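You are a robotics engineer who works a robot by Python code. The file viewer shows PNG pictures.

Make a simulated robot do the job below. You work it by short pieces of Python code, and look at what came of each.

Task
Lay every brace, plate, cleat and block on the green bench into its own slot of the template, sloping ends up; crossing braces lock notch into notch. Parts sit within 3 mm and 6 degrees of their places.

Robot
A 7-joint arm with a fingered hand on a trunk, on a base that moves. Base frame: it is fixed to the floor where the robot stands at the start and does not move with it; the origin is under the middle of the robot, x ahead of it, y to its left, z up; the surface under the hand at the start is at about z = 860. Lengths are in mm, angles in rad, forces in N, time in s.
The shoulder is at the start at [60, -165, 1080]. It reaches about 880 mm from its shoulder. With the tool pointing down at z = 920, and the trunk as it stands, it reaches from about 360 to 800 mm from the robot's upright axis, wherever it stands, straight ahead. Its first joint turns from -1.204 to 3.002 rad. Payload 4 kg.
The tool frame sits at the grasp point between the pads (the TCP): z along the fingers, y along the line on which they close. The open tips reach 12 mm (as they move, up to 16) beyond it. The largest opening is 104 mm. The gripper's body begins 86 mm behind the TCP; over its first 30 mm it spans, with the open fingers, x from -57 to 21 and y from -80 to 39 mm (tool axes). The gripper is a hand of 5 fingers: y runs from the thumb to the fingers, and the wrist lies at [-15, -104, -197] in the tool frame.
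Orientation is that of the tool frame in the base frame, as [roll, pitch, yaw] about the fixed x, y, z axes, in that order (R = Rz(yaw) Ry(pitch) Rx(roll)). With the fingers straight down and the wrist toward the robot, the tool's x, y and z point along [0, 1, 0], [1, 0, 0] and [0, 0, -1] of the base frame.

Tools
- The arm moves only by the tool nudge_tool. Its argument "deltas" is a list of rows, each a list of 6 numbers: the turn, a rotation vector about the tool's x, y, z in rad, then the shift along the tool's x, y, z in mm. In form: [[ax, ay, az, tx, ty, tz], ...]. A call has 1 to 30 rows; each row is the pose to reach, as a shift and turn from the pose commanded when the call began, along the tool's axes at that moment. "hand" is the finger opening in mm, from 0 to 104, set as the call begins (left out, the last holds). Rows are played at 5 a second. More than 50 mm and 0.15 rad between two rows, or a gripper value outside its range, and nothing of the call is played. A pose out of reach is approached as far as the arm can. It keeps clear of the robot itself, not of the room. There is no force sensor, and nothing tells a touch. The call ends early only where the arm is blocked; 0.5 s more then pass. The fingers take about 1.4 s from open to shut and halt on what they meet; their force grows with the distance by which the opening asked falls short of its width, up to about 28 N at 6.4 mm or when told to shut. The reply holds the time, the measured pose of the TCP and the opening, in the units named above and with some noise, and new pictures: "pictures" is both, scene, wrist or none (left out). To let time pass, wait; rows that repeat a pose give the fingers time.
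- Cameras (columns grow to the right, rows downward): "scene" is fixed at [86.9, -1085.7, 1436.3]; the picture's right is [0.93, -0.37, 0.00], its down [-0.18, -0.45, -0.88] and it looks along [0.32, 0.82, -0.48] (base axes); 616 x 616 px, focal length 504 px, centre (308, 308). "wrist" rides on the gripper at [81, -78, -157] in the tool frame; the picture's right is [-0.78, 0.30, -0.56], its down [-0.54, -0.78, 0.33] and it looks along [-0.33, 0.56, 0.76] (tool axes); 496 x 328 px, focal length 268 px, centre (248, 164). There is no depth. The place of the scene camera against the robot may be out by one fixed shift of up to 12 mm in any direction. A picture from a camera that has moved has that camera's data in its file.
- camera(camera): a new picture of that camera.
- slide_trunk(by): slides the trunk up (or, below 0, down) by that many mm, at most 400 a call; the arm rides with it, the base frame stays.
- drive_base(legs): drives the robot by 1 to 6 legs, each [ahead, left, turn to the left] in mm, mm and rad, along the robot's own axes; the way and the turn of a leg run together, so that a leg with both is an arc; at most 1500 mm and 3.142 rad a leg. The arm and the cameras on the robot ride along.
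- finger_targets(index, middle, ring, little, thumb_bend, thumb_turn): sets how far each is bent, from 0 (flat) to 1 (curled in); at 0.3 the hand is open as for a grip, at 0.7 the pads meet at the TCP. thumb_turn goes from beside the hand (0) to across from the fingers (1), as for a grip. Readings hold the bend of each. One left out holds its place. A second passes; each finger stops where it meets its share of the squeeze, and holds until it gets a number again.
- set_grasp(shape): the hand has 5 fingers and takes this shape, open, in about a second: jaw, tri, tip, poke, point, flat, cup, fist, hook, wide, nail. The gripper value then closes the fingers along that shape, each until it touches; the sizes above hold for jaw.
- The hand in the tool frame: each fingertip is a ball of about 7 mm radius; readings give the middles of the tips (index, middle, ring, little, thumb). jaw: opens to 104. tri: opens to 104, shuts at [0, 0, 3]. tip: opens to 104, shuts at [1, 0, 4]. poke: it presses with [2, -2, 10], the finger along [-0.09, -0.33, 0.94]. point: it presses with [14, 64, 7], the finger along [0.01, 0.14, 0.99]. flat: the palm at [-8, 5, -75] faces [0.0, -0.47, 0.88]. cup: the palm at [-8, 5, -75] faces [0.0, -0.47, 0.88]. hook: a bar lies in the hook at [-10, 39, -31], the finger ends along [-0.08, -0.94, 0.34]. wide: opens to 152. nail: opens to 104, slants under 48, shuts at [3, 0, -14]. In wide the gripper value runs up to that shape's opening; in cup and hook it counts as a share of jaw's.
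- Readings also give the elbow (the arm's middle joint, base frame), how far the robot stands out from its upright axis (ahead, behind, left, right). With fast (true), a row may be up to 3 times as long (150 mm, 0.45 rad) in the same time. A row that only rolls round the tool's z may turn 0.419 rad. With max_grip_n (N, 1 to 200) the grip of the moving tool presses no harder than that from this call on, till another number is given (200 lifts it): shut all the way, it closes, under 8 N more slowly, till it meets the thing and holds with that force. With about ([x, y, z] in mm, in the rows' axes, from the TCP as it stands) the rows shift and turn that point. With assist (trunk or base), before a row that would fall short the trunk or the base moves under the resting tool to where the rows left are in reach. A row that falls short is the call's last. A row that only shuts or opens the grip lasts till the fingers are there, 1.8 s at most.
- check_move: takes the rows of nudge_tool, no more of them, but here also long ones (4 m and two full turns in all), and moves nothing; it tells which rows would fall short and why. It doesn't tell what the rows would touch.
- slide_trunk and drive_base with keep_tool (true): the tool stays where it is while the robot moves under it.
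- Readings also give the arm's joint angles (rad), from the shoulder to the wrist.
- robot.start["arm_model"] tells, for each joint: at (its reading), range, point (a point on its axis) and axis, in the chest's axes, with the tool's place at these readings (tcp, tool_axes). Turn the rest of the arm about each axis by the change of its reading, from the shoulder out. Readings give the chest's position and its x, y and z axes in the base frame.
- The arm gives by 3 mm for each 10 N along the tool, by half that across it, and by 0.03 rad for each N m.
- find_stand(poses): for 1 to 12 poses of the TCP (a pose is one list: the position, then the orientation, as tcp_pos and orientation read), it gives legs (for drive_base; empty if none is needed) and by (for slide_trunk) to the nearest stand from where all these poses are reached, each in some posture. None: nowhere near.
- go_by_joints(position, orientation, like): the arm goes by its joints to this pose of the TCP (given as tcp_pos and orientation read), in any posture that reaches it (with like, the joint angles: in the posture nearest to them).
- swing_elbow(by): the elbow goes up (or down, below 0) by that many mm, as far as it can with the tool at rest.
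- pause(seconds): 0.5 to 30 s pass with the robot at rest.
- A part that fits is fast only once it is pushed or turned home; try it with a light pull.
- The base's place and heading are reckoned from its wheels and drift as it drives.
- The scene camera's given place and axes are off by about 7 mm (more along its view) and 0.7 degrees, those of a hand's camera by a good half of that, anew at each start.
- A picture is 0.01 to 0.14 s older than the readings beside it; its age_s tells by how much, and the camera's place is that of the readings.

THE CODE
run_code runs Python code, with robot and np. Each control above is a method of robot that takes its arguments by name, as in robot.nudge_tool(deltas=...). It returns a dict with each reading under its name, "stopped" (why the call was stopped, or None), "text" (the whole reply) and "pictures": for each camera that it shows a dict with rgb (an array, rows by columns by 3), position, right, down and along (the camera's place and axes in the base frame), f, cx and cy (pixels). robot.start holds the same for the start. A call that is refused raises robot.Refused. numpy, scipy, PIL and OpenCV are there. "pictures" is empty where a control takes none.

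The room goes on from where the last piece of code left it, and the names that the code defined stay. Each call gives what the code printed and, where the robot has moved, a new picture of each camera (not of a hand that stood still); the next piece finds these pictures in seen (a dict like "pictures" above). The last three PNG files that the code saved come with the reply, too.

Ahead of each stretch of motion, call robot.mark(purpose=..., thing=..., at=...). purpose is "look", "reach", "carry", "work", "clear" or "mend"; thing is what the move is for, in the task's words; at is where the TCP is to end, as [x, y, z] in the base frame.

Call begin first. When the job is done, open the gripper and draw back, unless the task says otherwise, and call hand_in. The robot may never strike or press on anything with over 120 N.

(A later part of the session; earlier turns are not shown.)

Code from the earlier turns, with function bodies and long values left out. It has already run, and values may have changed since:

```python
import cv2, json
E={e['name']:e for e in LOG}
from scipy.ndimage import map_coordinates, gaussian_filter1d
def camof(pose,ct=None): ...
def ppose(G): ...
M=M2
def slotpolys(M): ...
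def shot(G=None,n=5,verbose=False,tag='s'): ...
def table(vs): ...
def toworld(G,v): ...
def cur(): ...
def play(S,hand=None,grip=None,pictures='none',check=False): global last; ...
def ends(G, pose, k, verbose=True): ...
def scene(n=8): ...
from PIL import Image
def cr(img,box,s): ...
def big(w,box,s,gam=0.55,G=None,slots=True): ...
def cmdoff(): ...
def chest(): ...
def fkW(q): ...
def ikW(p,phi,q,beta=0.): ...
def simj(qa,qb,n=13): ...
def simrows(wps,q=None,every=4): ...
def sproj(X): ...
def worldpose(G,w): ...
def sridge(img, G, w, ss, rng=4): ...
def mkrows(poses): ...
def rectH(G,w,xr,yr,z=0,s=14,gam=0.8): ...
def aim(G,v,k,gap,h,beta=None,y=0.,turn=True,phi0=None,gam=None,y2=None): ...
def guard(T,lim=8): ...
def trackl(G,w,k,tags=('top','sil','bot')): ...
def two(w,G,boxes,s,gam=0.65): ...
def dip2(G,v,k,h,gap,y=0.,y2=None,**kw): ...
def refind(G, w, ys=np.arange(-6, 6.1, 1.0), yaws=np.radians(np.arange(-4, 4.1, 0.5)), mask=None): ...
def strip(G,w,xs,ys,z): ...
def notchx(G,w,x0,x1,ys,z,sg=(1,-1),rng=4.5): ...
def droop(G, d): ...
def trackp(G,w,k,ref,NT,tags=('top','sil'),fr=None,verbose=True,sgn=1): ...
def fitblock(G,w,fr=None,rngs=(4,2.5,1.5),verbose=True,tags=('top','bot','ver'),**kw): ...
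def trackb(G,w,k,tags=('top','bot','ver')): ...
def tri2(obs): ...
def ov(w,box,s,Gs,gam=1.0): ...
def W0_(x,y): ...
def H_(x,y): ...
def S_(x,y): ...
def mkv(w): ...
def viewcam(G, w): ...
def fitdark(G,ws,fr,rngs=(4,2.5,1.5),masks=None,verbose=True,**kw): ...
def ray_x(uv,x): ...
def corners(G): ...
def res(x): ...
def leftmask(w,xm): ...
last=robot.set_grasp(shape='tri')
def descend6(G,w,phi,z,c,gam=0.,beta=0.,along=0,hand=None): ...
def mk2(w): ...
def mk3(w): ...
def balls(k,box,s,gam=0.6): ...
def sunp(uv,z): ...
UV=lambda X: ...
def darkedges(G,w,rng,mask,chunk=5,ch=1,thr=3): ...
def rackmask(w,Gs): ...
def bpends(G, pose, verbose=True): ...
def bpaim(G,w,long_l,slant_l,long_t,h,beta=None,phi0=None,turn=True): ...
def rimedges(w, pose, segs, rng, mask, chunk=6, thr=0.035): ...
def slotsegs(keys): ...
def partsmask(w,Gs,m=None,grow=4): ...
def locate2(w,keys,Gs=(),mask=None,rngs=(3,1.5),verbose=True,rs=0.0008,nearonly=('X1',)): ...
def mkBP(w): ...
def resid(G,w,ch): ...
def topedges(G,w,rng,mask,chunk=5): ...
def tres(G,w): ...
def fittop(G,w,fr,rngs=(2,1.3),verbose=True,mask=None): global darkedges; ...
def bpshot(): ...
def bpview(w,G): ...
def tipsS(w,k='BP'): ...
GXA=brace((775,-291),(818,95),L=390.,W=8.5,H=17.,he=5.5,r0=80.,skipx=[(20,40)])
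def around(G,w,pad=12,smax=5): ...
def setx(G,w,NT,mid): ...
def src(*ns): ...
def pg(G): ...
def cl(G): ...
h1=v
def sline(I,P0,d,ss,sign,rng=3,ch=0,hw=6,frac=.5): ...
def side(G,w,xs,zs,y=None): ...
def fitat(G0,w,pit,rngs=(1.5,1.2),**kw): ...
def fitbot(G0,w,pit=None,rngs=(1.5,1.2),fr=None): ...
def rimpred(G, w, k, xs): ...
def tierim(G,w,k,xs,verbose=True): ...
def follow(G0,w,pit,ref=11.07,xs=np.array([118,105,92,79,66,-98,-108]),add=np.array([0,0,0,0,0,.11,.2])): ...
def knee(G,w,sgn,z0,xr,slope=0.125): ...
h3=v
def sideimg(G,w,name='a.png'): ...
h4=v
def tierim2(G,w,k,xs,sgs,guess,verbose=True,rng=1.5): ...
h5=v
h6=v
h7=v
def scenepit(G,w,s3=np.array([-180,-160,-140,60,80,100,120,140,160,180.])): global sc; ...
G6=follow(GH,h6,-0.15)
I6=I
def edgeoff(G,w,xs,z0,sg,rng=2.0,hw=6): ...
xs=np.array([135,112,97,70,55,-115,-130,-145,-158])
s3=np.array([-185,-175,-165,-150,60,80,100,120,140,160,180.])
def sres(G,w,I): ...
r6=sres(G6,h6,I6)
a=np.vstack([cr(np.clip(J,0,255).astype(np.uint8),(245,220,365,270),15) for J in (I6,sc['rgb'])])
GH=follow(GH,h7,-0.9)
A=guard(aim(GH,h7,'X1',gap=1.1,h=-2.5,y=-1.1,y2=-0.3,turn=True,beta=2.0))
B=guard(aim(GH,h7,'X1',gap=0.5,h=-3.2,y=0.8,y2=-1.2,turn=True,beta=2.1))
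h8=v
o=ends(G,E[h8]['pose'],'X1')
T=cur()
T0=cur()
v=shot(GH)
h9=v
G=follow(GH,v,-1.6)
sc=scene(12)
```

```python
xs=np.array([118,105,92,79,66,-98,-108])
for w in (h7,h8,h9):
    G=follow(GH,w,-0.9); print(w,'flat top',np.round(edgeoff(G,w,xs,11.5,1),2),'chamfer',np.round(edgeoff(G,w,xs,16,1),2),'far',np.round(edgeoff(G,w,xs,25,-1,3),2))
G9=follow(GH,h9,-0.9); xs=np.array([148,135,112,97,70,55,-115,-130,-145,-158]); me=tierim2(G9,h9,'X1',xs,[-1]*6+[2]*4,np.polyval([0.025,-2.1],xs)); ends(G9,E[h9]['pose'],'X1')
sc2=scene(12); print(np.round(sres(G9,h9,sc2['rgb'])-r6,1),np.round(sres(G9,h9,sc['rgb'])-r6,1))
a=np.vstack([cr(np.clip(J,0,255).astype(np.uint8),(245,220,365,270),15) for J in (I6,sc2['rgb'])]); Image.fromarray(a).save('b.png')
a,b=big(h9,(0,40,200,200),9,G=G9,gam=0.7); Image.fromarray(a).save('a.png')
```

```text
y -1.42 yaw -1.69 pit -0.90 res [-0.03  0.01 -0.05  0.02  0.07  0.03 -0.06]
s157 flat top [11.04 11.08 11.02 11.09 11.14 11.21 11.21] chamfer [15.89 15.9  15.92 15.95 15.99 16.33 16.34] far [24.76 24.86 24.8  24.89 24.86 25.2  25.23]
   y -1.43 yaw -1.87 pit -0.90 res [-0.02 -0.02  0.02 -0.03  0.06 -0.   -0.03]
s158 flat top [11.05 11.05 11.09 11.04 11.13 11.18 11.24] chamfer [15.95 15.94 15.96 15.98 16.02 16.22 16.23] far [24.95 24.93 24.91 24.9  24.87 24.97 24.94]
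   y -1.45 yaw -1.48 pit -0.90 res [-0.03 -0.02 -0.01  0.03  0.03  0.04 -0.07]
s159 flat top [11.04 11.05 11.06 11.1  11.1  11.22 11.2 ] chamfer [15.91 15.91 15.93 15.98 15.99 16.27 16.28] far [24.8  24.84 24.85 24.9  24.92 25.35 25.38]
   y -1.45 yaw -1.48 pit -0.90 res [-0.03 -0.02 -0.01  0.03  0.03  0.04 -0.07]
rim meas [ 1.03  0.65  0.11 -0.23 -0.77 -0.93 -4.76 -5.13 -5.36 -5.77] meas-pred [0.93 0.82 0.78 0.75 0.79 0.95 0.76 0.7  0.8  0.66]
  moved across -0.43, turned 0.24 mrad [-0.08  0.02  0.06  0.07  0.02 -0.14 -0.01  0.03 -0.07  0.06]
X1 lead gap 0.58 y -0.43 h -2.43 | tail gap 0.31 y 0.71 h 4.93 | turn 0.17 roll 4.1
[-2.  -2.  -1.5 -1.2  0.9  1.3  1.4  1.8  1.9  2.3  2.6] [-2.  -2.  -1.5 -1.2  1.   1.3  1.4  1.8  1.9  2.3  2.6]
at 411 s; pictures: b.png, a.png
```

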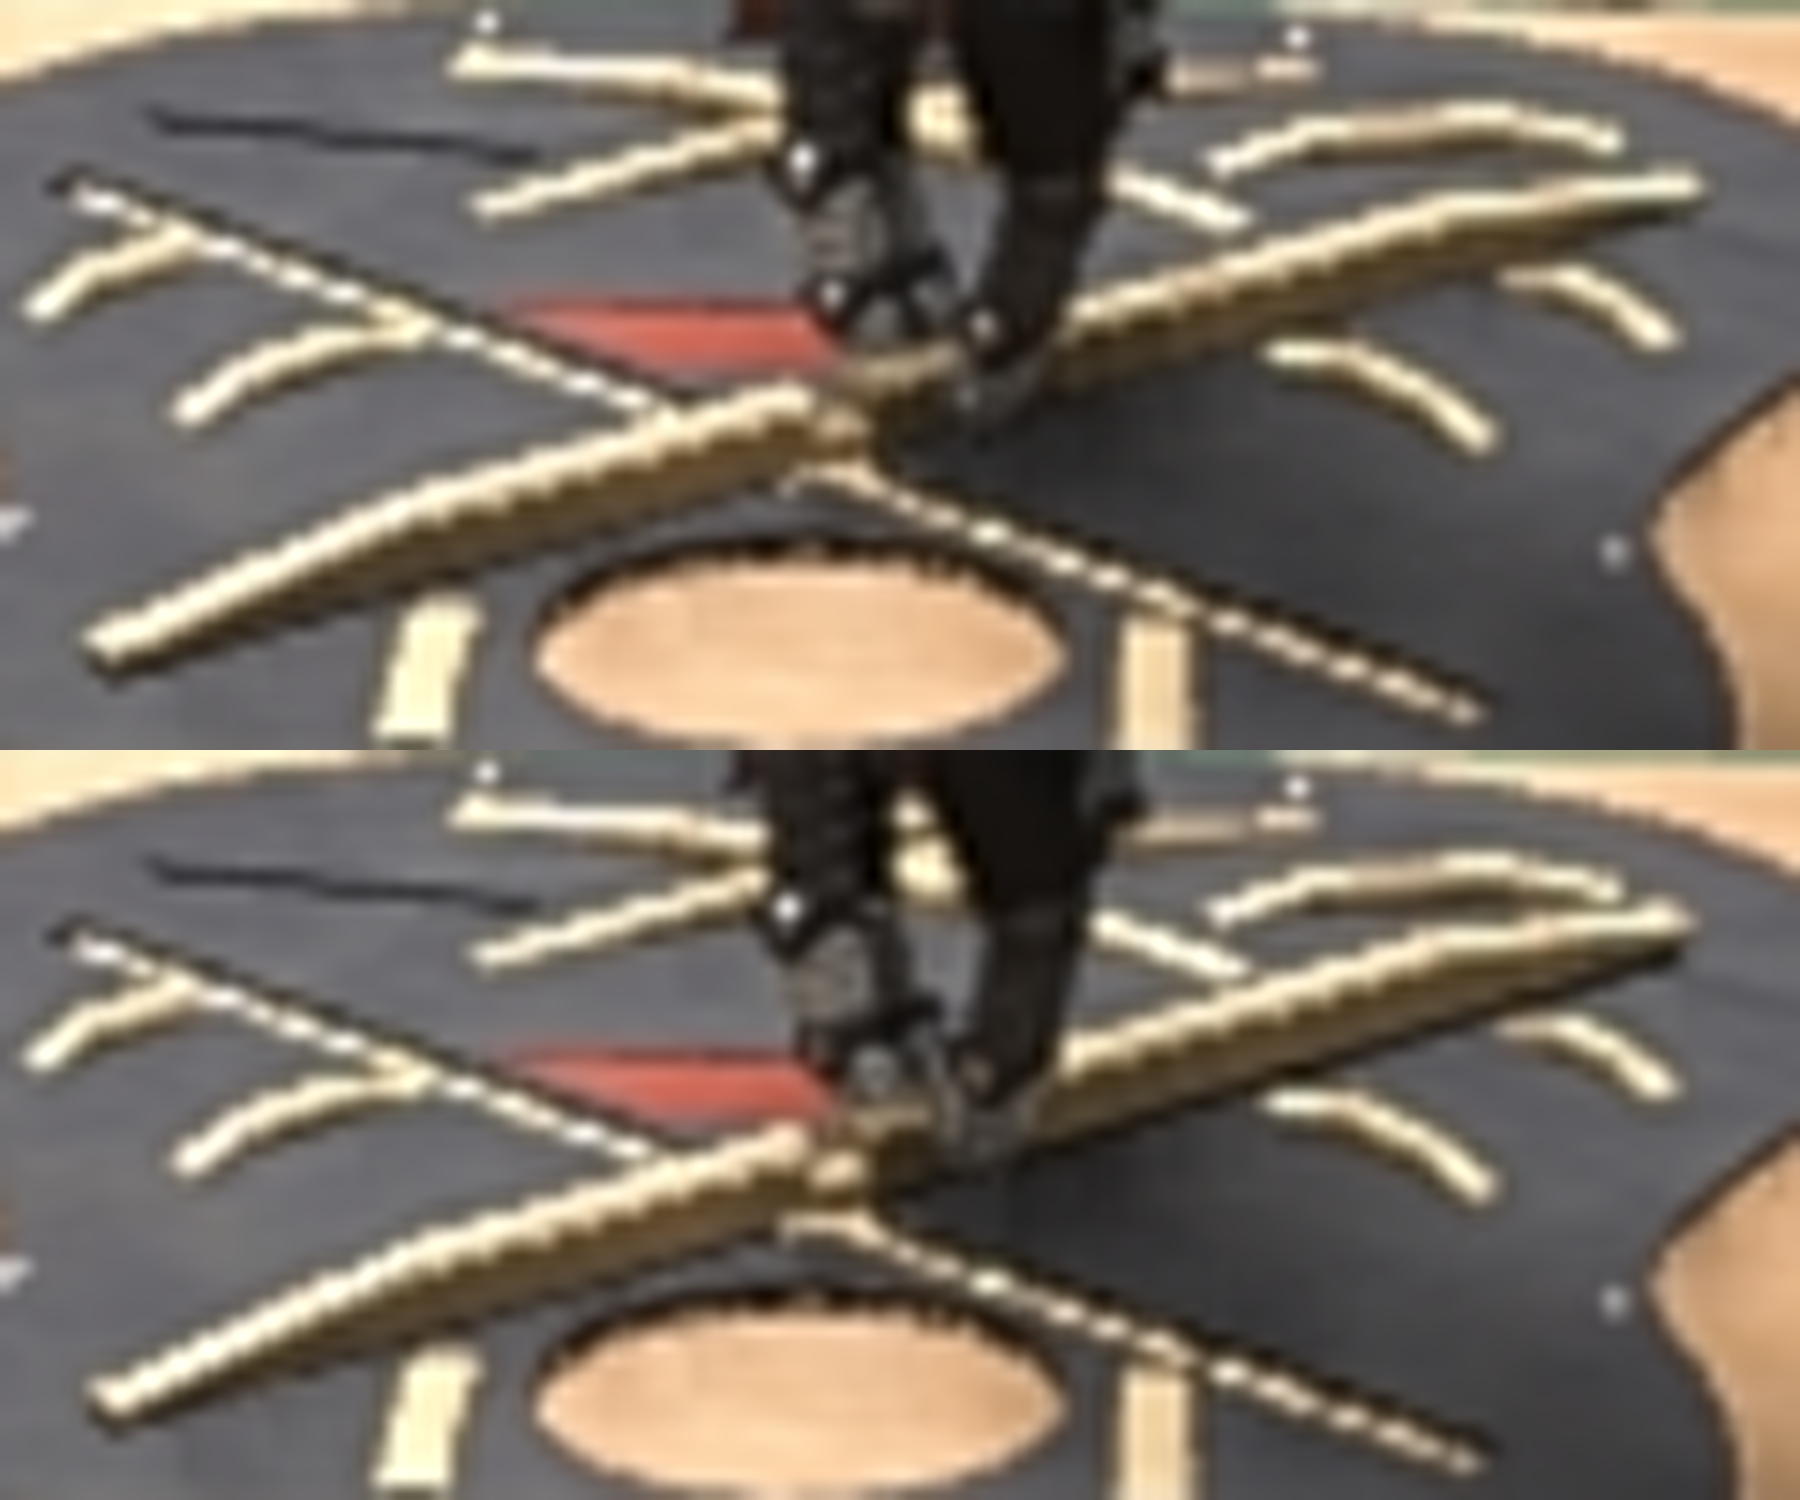

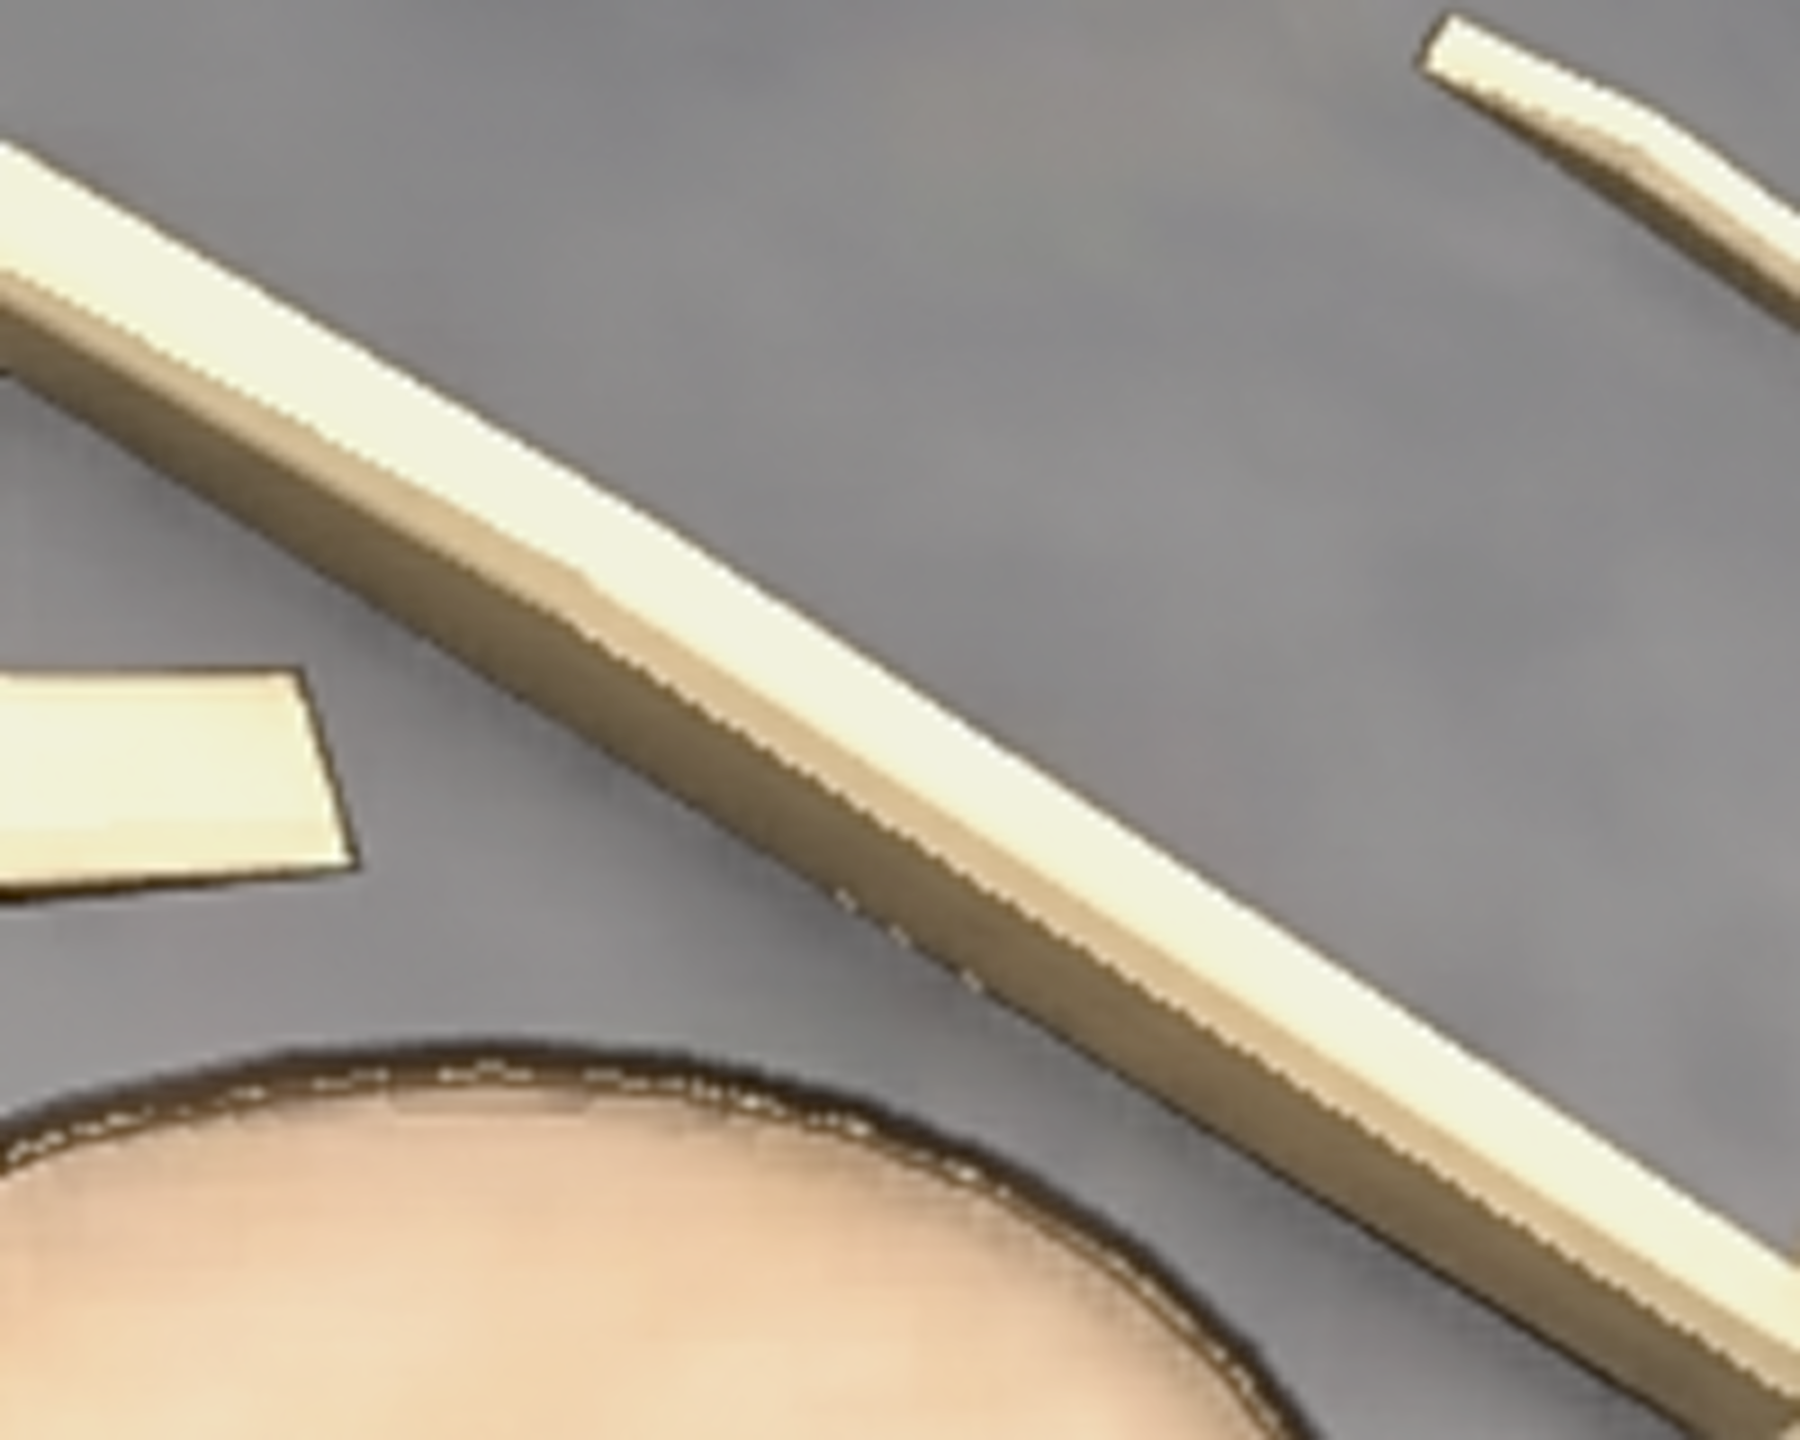

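```python
xs=np.arange(152,90,-6.)
rows=[]
for w in (h3,h4,h5,h7,h8,h9):
    G=follow(GH,w,-0.9); print(w,np.round(edgeoff(G,w,xs,0.7,-1,2.5,3),2))
    zs=np.arange(14,-5,-1/10.); A=np.clip(side(G,w,np.arange(160,40,-1/14.),zs),0,255); A=(255*(A/255)**0.6).astype(np.uint8); A[140,::8]=(0,0,255); rows.append(A)
Image.fromarray(np.vstack(rows)).save('a.png')
```

```text
y -1.42 yaw -1.67 pit -0.90 res [-0.02 -0.01  0.01  0.02  0.    0.11 -0.12]
s153 [-0.37 -0.55 -0.71 -0.87 -1.02 -1.19 -1.31 -1.36 -1.47 -1.53 -1.65]
   y -1.42 yaw -1.25 pit -0.90 res [-0.04 -0.    0.03 -0.01  0.02  0.02 -0.04]
s154 [1.97 1.78 1.56 1.35 1.21 0.93 0.83 0.55 0.35 0.31 0.63]
   y -1.34 yaw -1.43 pit -0.90 res [-0.02  0.01 -0.    0.02  0.01  0.   -0.02]
s155 [2.09 1.89 1.85 1.53 1.53 1.26 1.19 0.9  0.76 0.62 0.62]
   y -1.42 yaw -1.69 pit -0.90 res [-0.03  0.01 -0.05  0.02  0.07  0.03 -0.06]
s157 [-1.1  -1.06 -1.3  -1.15  0.81 -1.56 -1.31 -1.36 -1.58 -1.45 -1.77]
   y -1.43 yaw -1.87 pit -0.90 res [-0.02 -0.02  0.02 -0.03  0.06 -0.   -0.03]
s158 [-0.84 -0.71 -0.91 -1.04 -1.1  -1.17 -1.23 -1.34 -1.22 -1.31 -1.22]
   y -1.45 yaw -1.48 pit -0.90 res [-0.03 -0.02 -0.01  0.03  0.03  0.04 -0.07]
s159 [ 1.11  0.95  0.8   0.62  0.43  0.37  0.19  0.03  1.32 -0.27 -0.33]
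at 411 s; pictures: a.png
```

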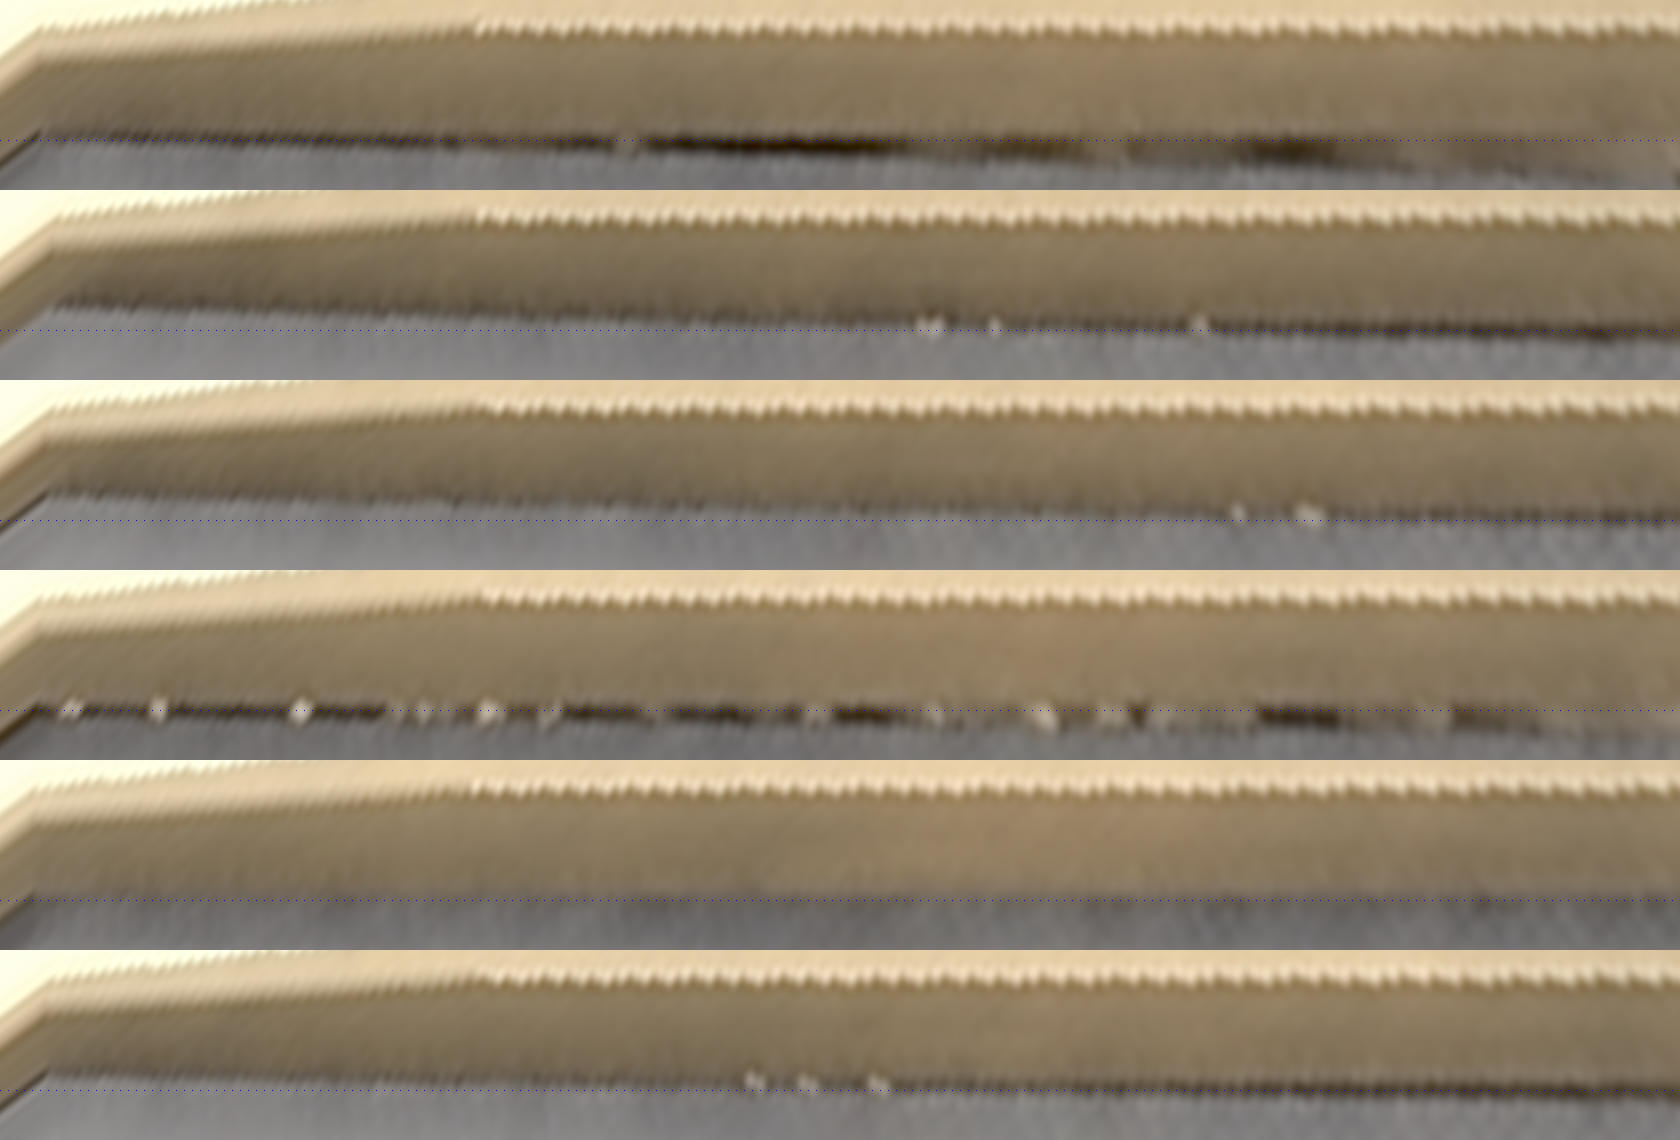

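```python
J=sc2['rgb']; g=np.median(J[200:300,230:380]/np.maximum(I6[200:300,230:380],1)); D=np.clip(128+2*(J/g-I6),0,255).astype(np.uint8)
box=(245,240,305,270); s=30
def mk(Jm,G,w):
    im=cv2.resize(np.clip(Jm,0,255).astype(np.uint8)[box[1]:box[3],box[0]:box[2]],None,fx=s,fy=s,interpolation=cv2.INTER_NEAREST).copy(); p,R=worldpose(G,w)
    for sx in np.arange(45,196,10.):
        for yy,hh,col in ((0,min(G['H'],G['he']+(G['H']-G['he'])*(195-sx)/G['r0']),(255,0,0)),):
            u=sproj(p+R@[sx,yy,hh]); cv2.circle(im,(int((u[0]-box[0])*s),int((u[1]-box[1])*s)),4,col,-1)
    return im
Image.fromarray(mk(I6,G6,h6)).save('a.png'); Image.fromarray(mk(J,G9,h9)).save('b.png')
Image.fromarray(cr(D,(235,205,380,290),12)).save('c.png')
for G,w in((G6,h6),(G9,h9)):
    p,R=worldpose(G,w); print(np.round(p+R@[195,0,0],2),np.round(p+R@[-195,0,0],2),np.round(R,3))
```

```text
[402.68 137.93 886.15] [776.99 247.42 886.08] [[-0.96   0.281 -0.007]
 [-0.281 -0.959  0.025]
 [ 0.     0.026  1.   ]]
[403.42 135.18 883.51] [776.   250.22 890.87] [[-0.955  0.293 -0.039]
 [-0.295 -0.953  0.063]
 [-0.019  0.072  0.997]]
at 411 s; pictures: a.png, b.png, c.png
```

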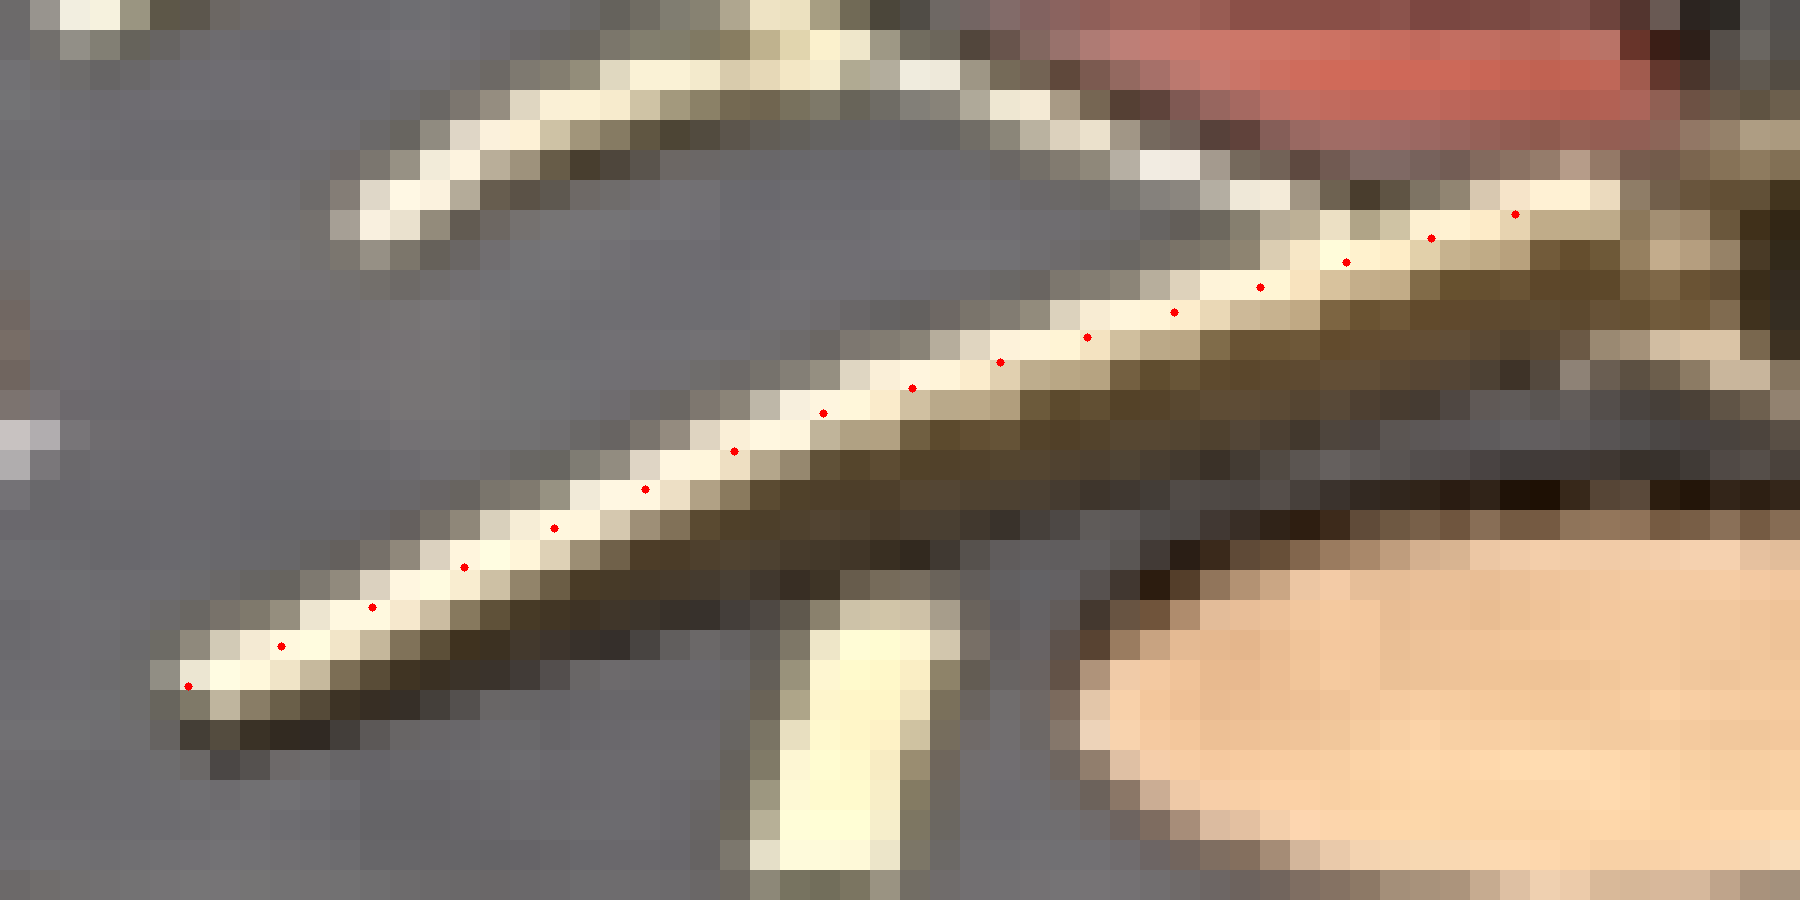

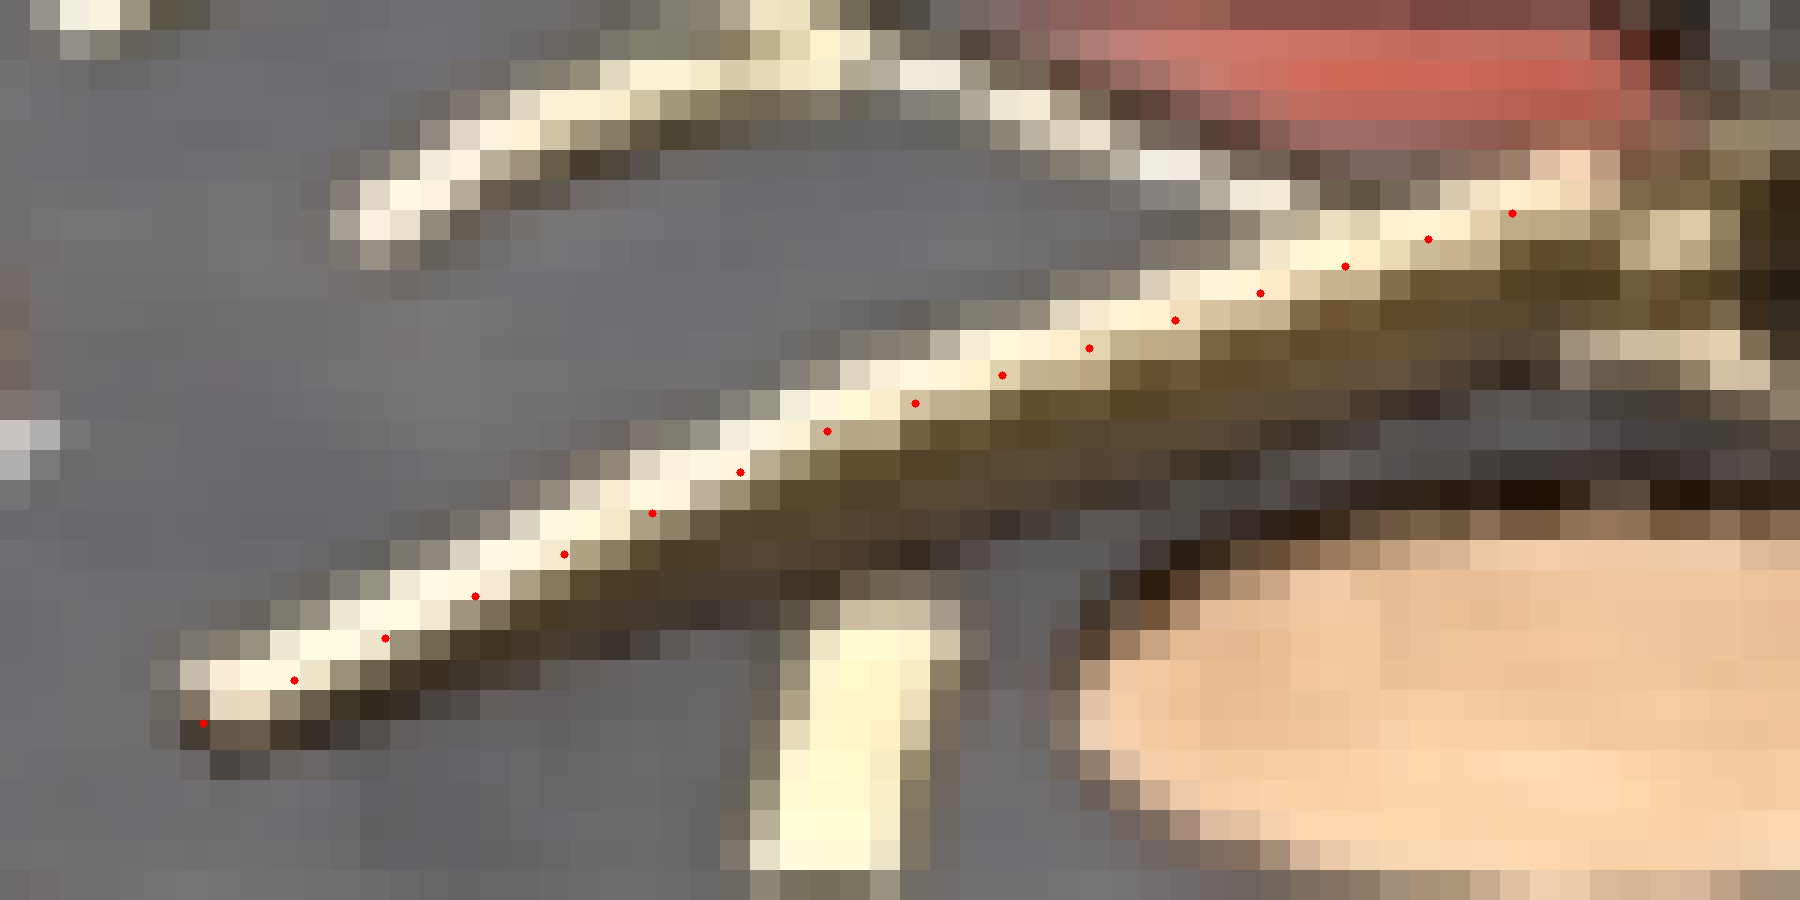

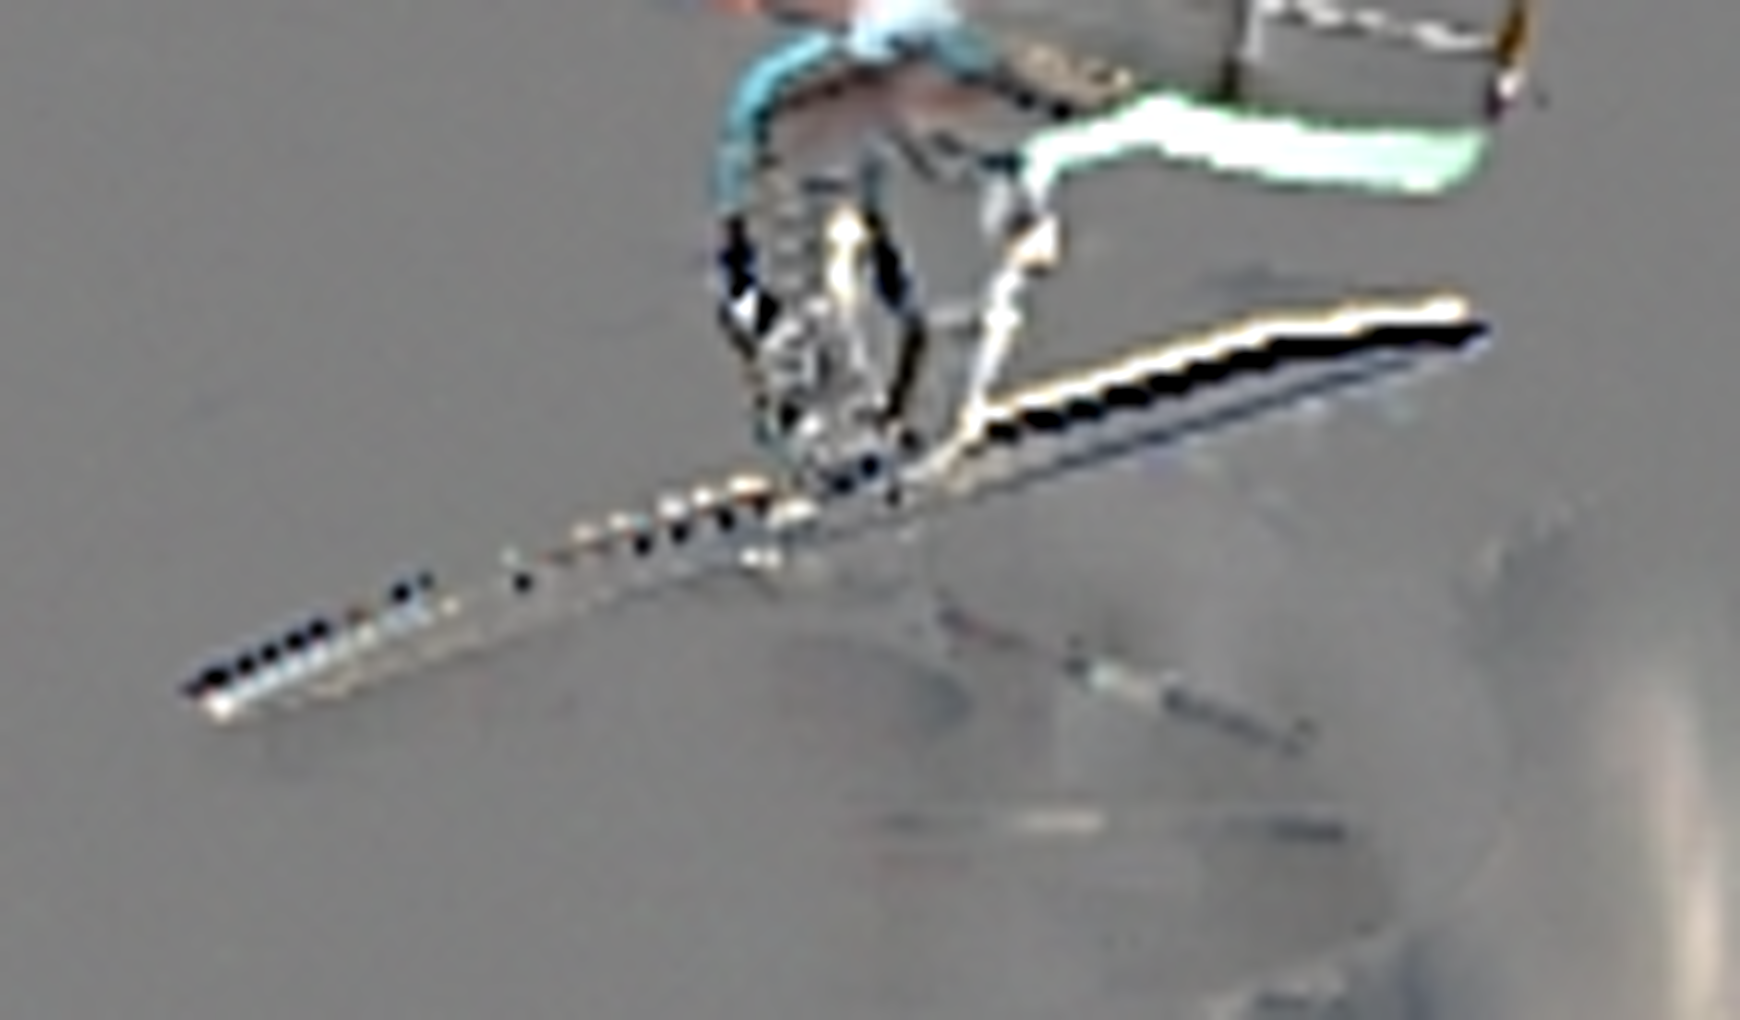

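```python
GH=follow(GH,h9,-0.75); o=ends(GH,E[h9]['pose'],'X1')
T=cur(); T[:3]+=o['b']*(-0.35)+o['a']*0.2+[0,0,-2.4]; T[3]-=0.05; T[4]-=0.25
T0=cur(); play([T0+(T-T0)*np.array([1,1,.4,1,.3,1]),T,T,T]); v=shot(GH); h10=v; table([h9,h10])
ends(GH,E[v]['pose'],'X1'); G=follow(GH,v,-0.9); sideimg(G,v); ends(G,E[v]['pose'],'X1'); print(last['opening']); sc=scene(12); print(np.round(sres(G,v,sc['rgb'])-r6,1))
```

```text
y -1.46 yaw -1.56 pit -0.75 res [-0.03 -0.02 -0.01  0.03  0.04  0.04 -0.07]
X1 lead gap 0.59 y -0.16 h -2.93 | tail gap 0.32 y 0.43 h 5.43 | turn 0.09 roll 4.1
s160 n 88 21 med 0.05 out 0 vs readings [-0.5  0.7  0.2] [-1.5  0.3 -0.4] sd [0.2  0.59 0.31] | vs cmd [-0.77  0.58  1.02]
 s159 t 411.2 off[-0.38  0.22  0.18 -4.03  3.43  5.68] [1.316, 0.663, -1.651, 1.6, 1.888, -0.833, -0.951]
 s160 t 412.1 off[-0.77  0.58  1.02 -2.38  1.06 -2.83] dcmd[-0.09 -0.39 -2.40 -0.87] dact[-0.47 -0.04 -1.56 -9.39] [1.312, 0.663, -1.651, 1.6, 1.883, -0.826, -0.942]
X1 lead gap 0.10 y 1.78 h -4.17 | tail gap 0.81 y -1.29 h 3.55 | turn -0.45 roll 4.1
   y -1.38 yaw -1.48 pit -0.90 res [-0.02  0.   -0.02  0.02  0.03  0.03 -0.05]
X1 lead gap 0.08 y 1.57 h -3.67 | tail gap 0.80 y -0.94 h 3.06 | turn -0.37 roll 4.1
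3.9
[-0.1 -1.  -1.5  0.5 -0.   0.3  0.1  0.3  0.2  0.1  0.6]
at 412 s; pictures: scene, wrist, a.png
```

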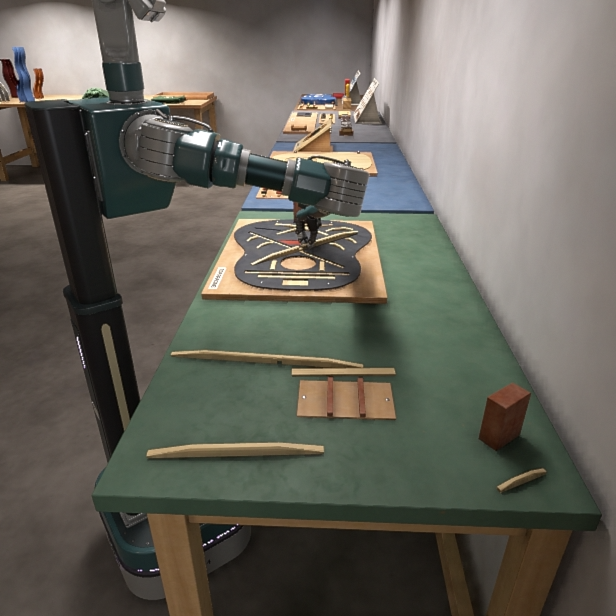

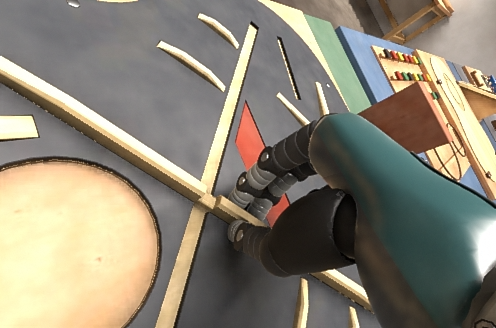

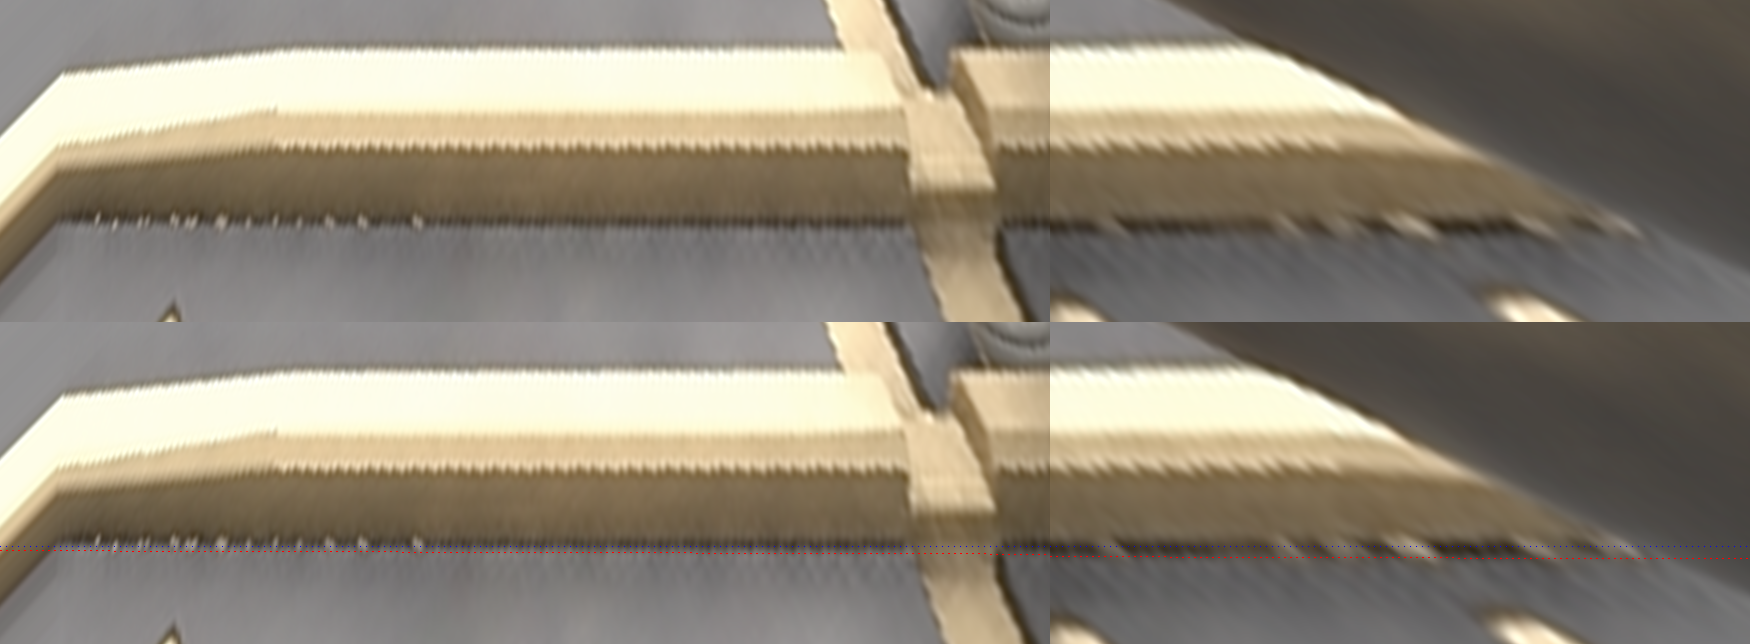

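```python
rows=[]
for G,w in ((GXA,'h147'),(GXA,'g148'),(follow(GH,h1,-0.9),h1),(follow(GH,h10,-0.9),h10)):
    zs=np.arange(36,-6,-1/16.); A=np.clip(side(G,w,np.arange(46,16,-1/16.),zs),0,255); A=(255*(A/A.max())**0.8).astype(np.uint8)
    for z in range(-5,36,5): A[int((36-z)*16),::6]=(0,0,255) if z else (255,0,0)
    rows.append(A); Gw=toworld(G,w) if G.get('hand') else G; p,R=ppose(Gw); print(w,np.round(R.T@(camof(E[w]['pose'])[0]-p),1))
Image.fromarray(np.hstack(rows)).save('a.png')
P=slotpolys(M)['X1']; print(np.linalg.norm(P[2]-P[1]),np.linalg.norm(slotpolys(M)['X2'][2]-slotpolys(M)['X2'][1]))
Image.fromarray((255*(cr(E[h10]['pic']['rgb'],(150,150,260,250),14)/255.)**0.6).astype(np.uint8)).save('b.png')
```

```text
y -1.21 yaw -2.05 pit -0.90 res [-0.01 -0.    0.04 -0.01 -0.01 -0.02  0.02]
   y -1.38 yaw -1.48 pit -0.90 res [-0.02  0.   -0.02  0.02  0.03  0.03 -0.05]
h147 [ 82.7  75.6 188.7]
g148 [ 81.5  75.2 166.9]
s151 [ 82.5  95.  155.8]
s160 [ 83.3  94.  155.9]
9.202572488391976 11.731877050032733
at 412 s; pictures: a.png, b.png
```

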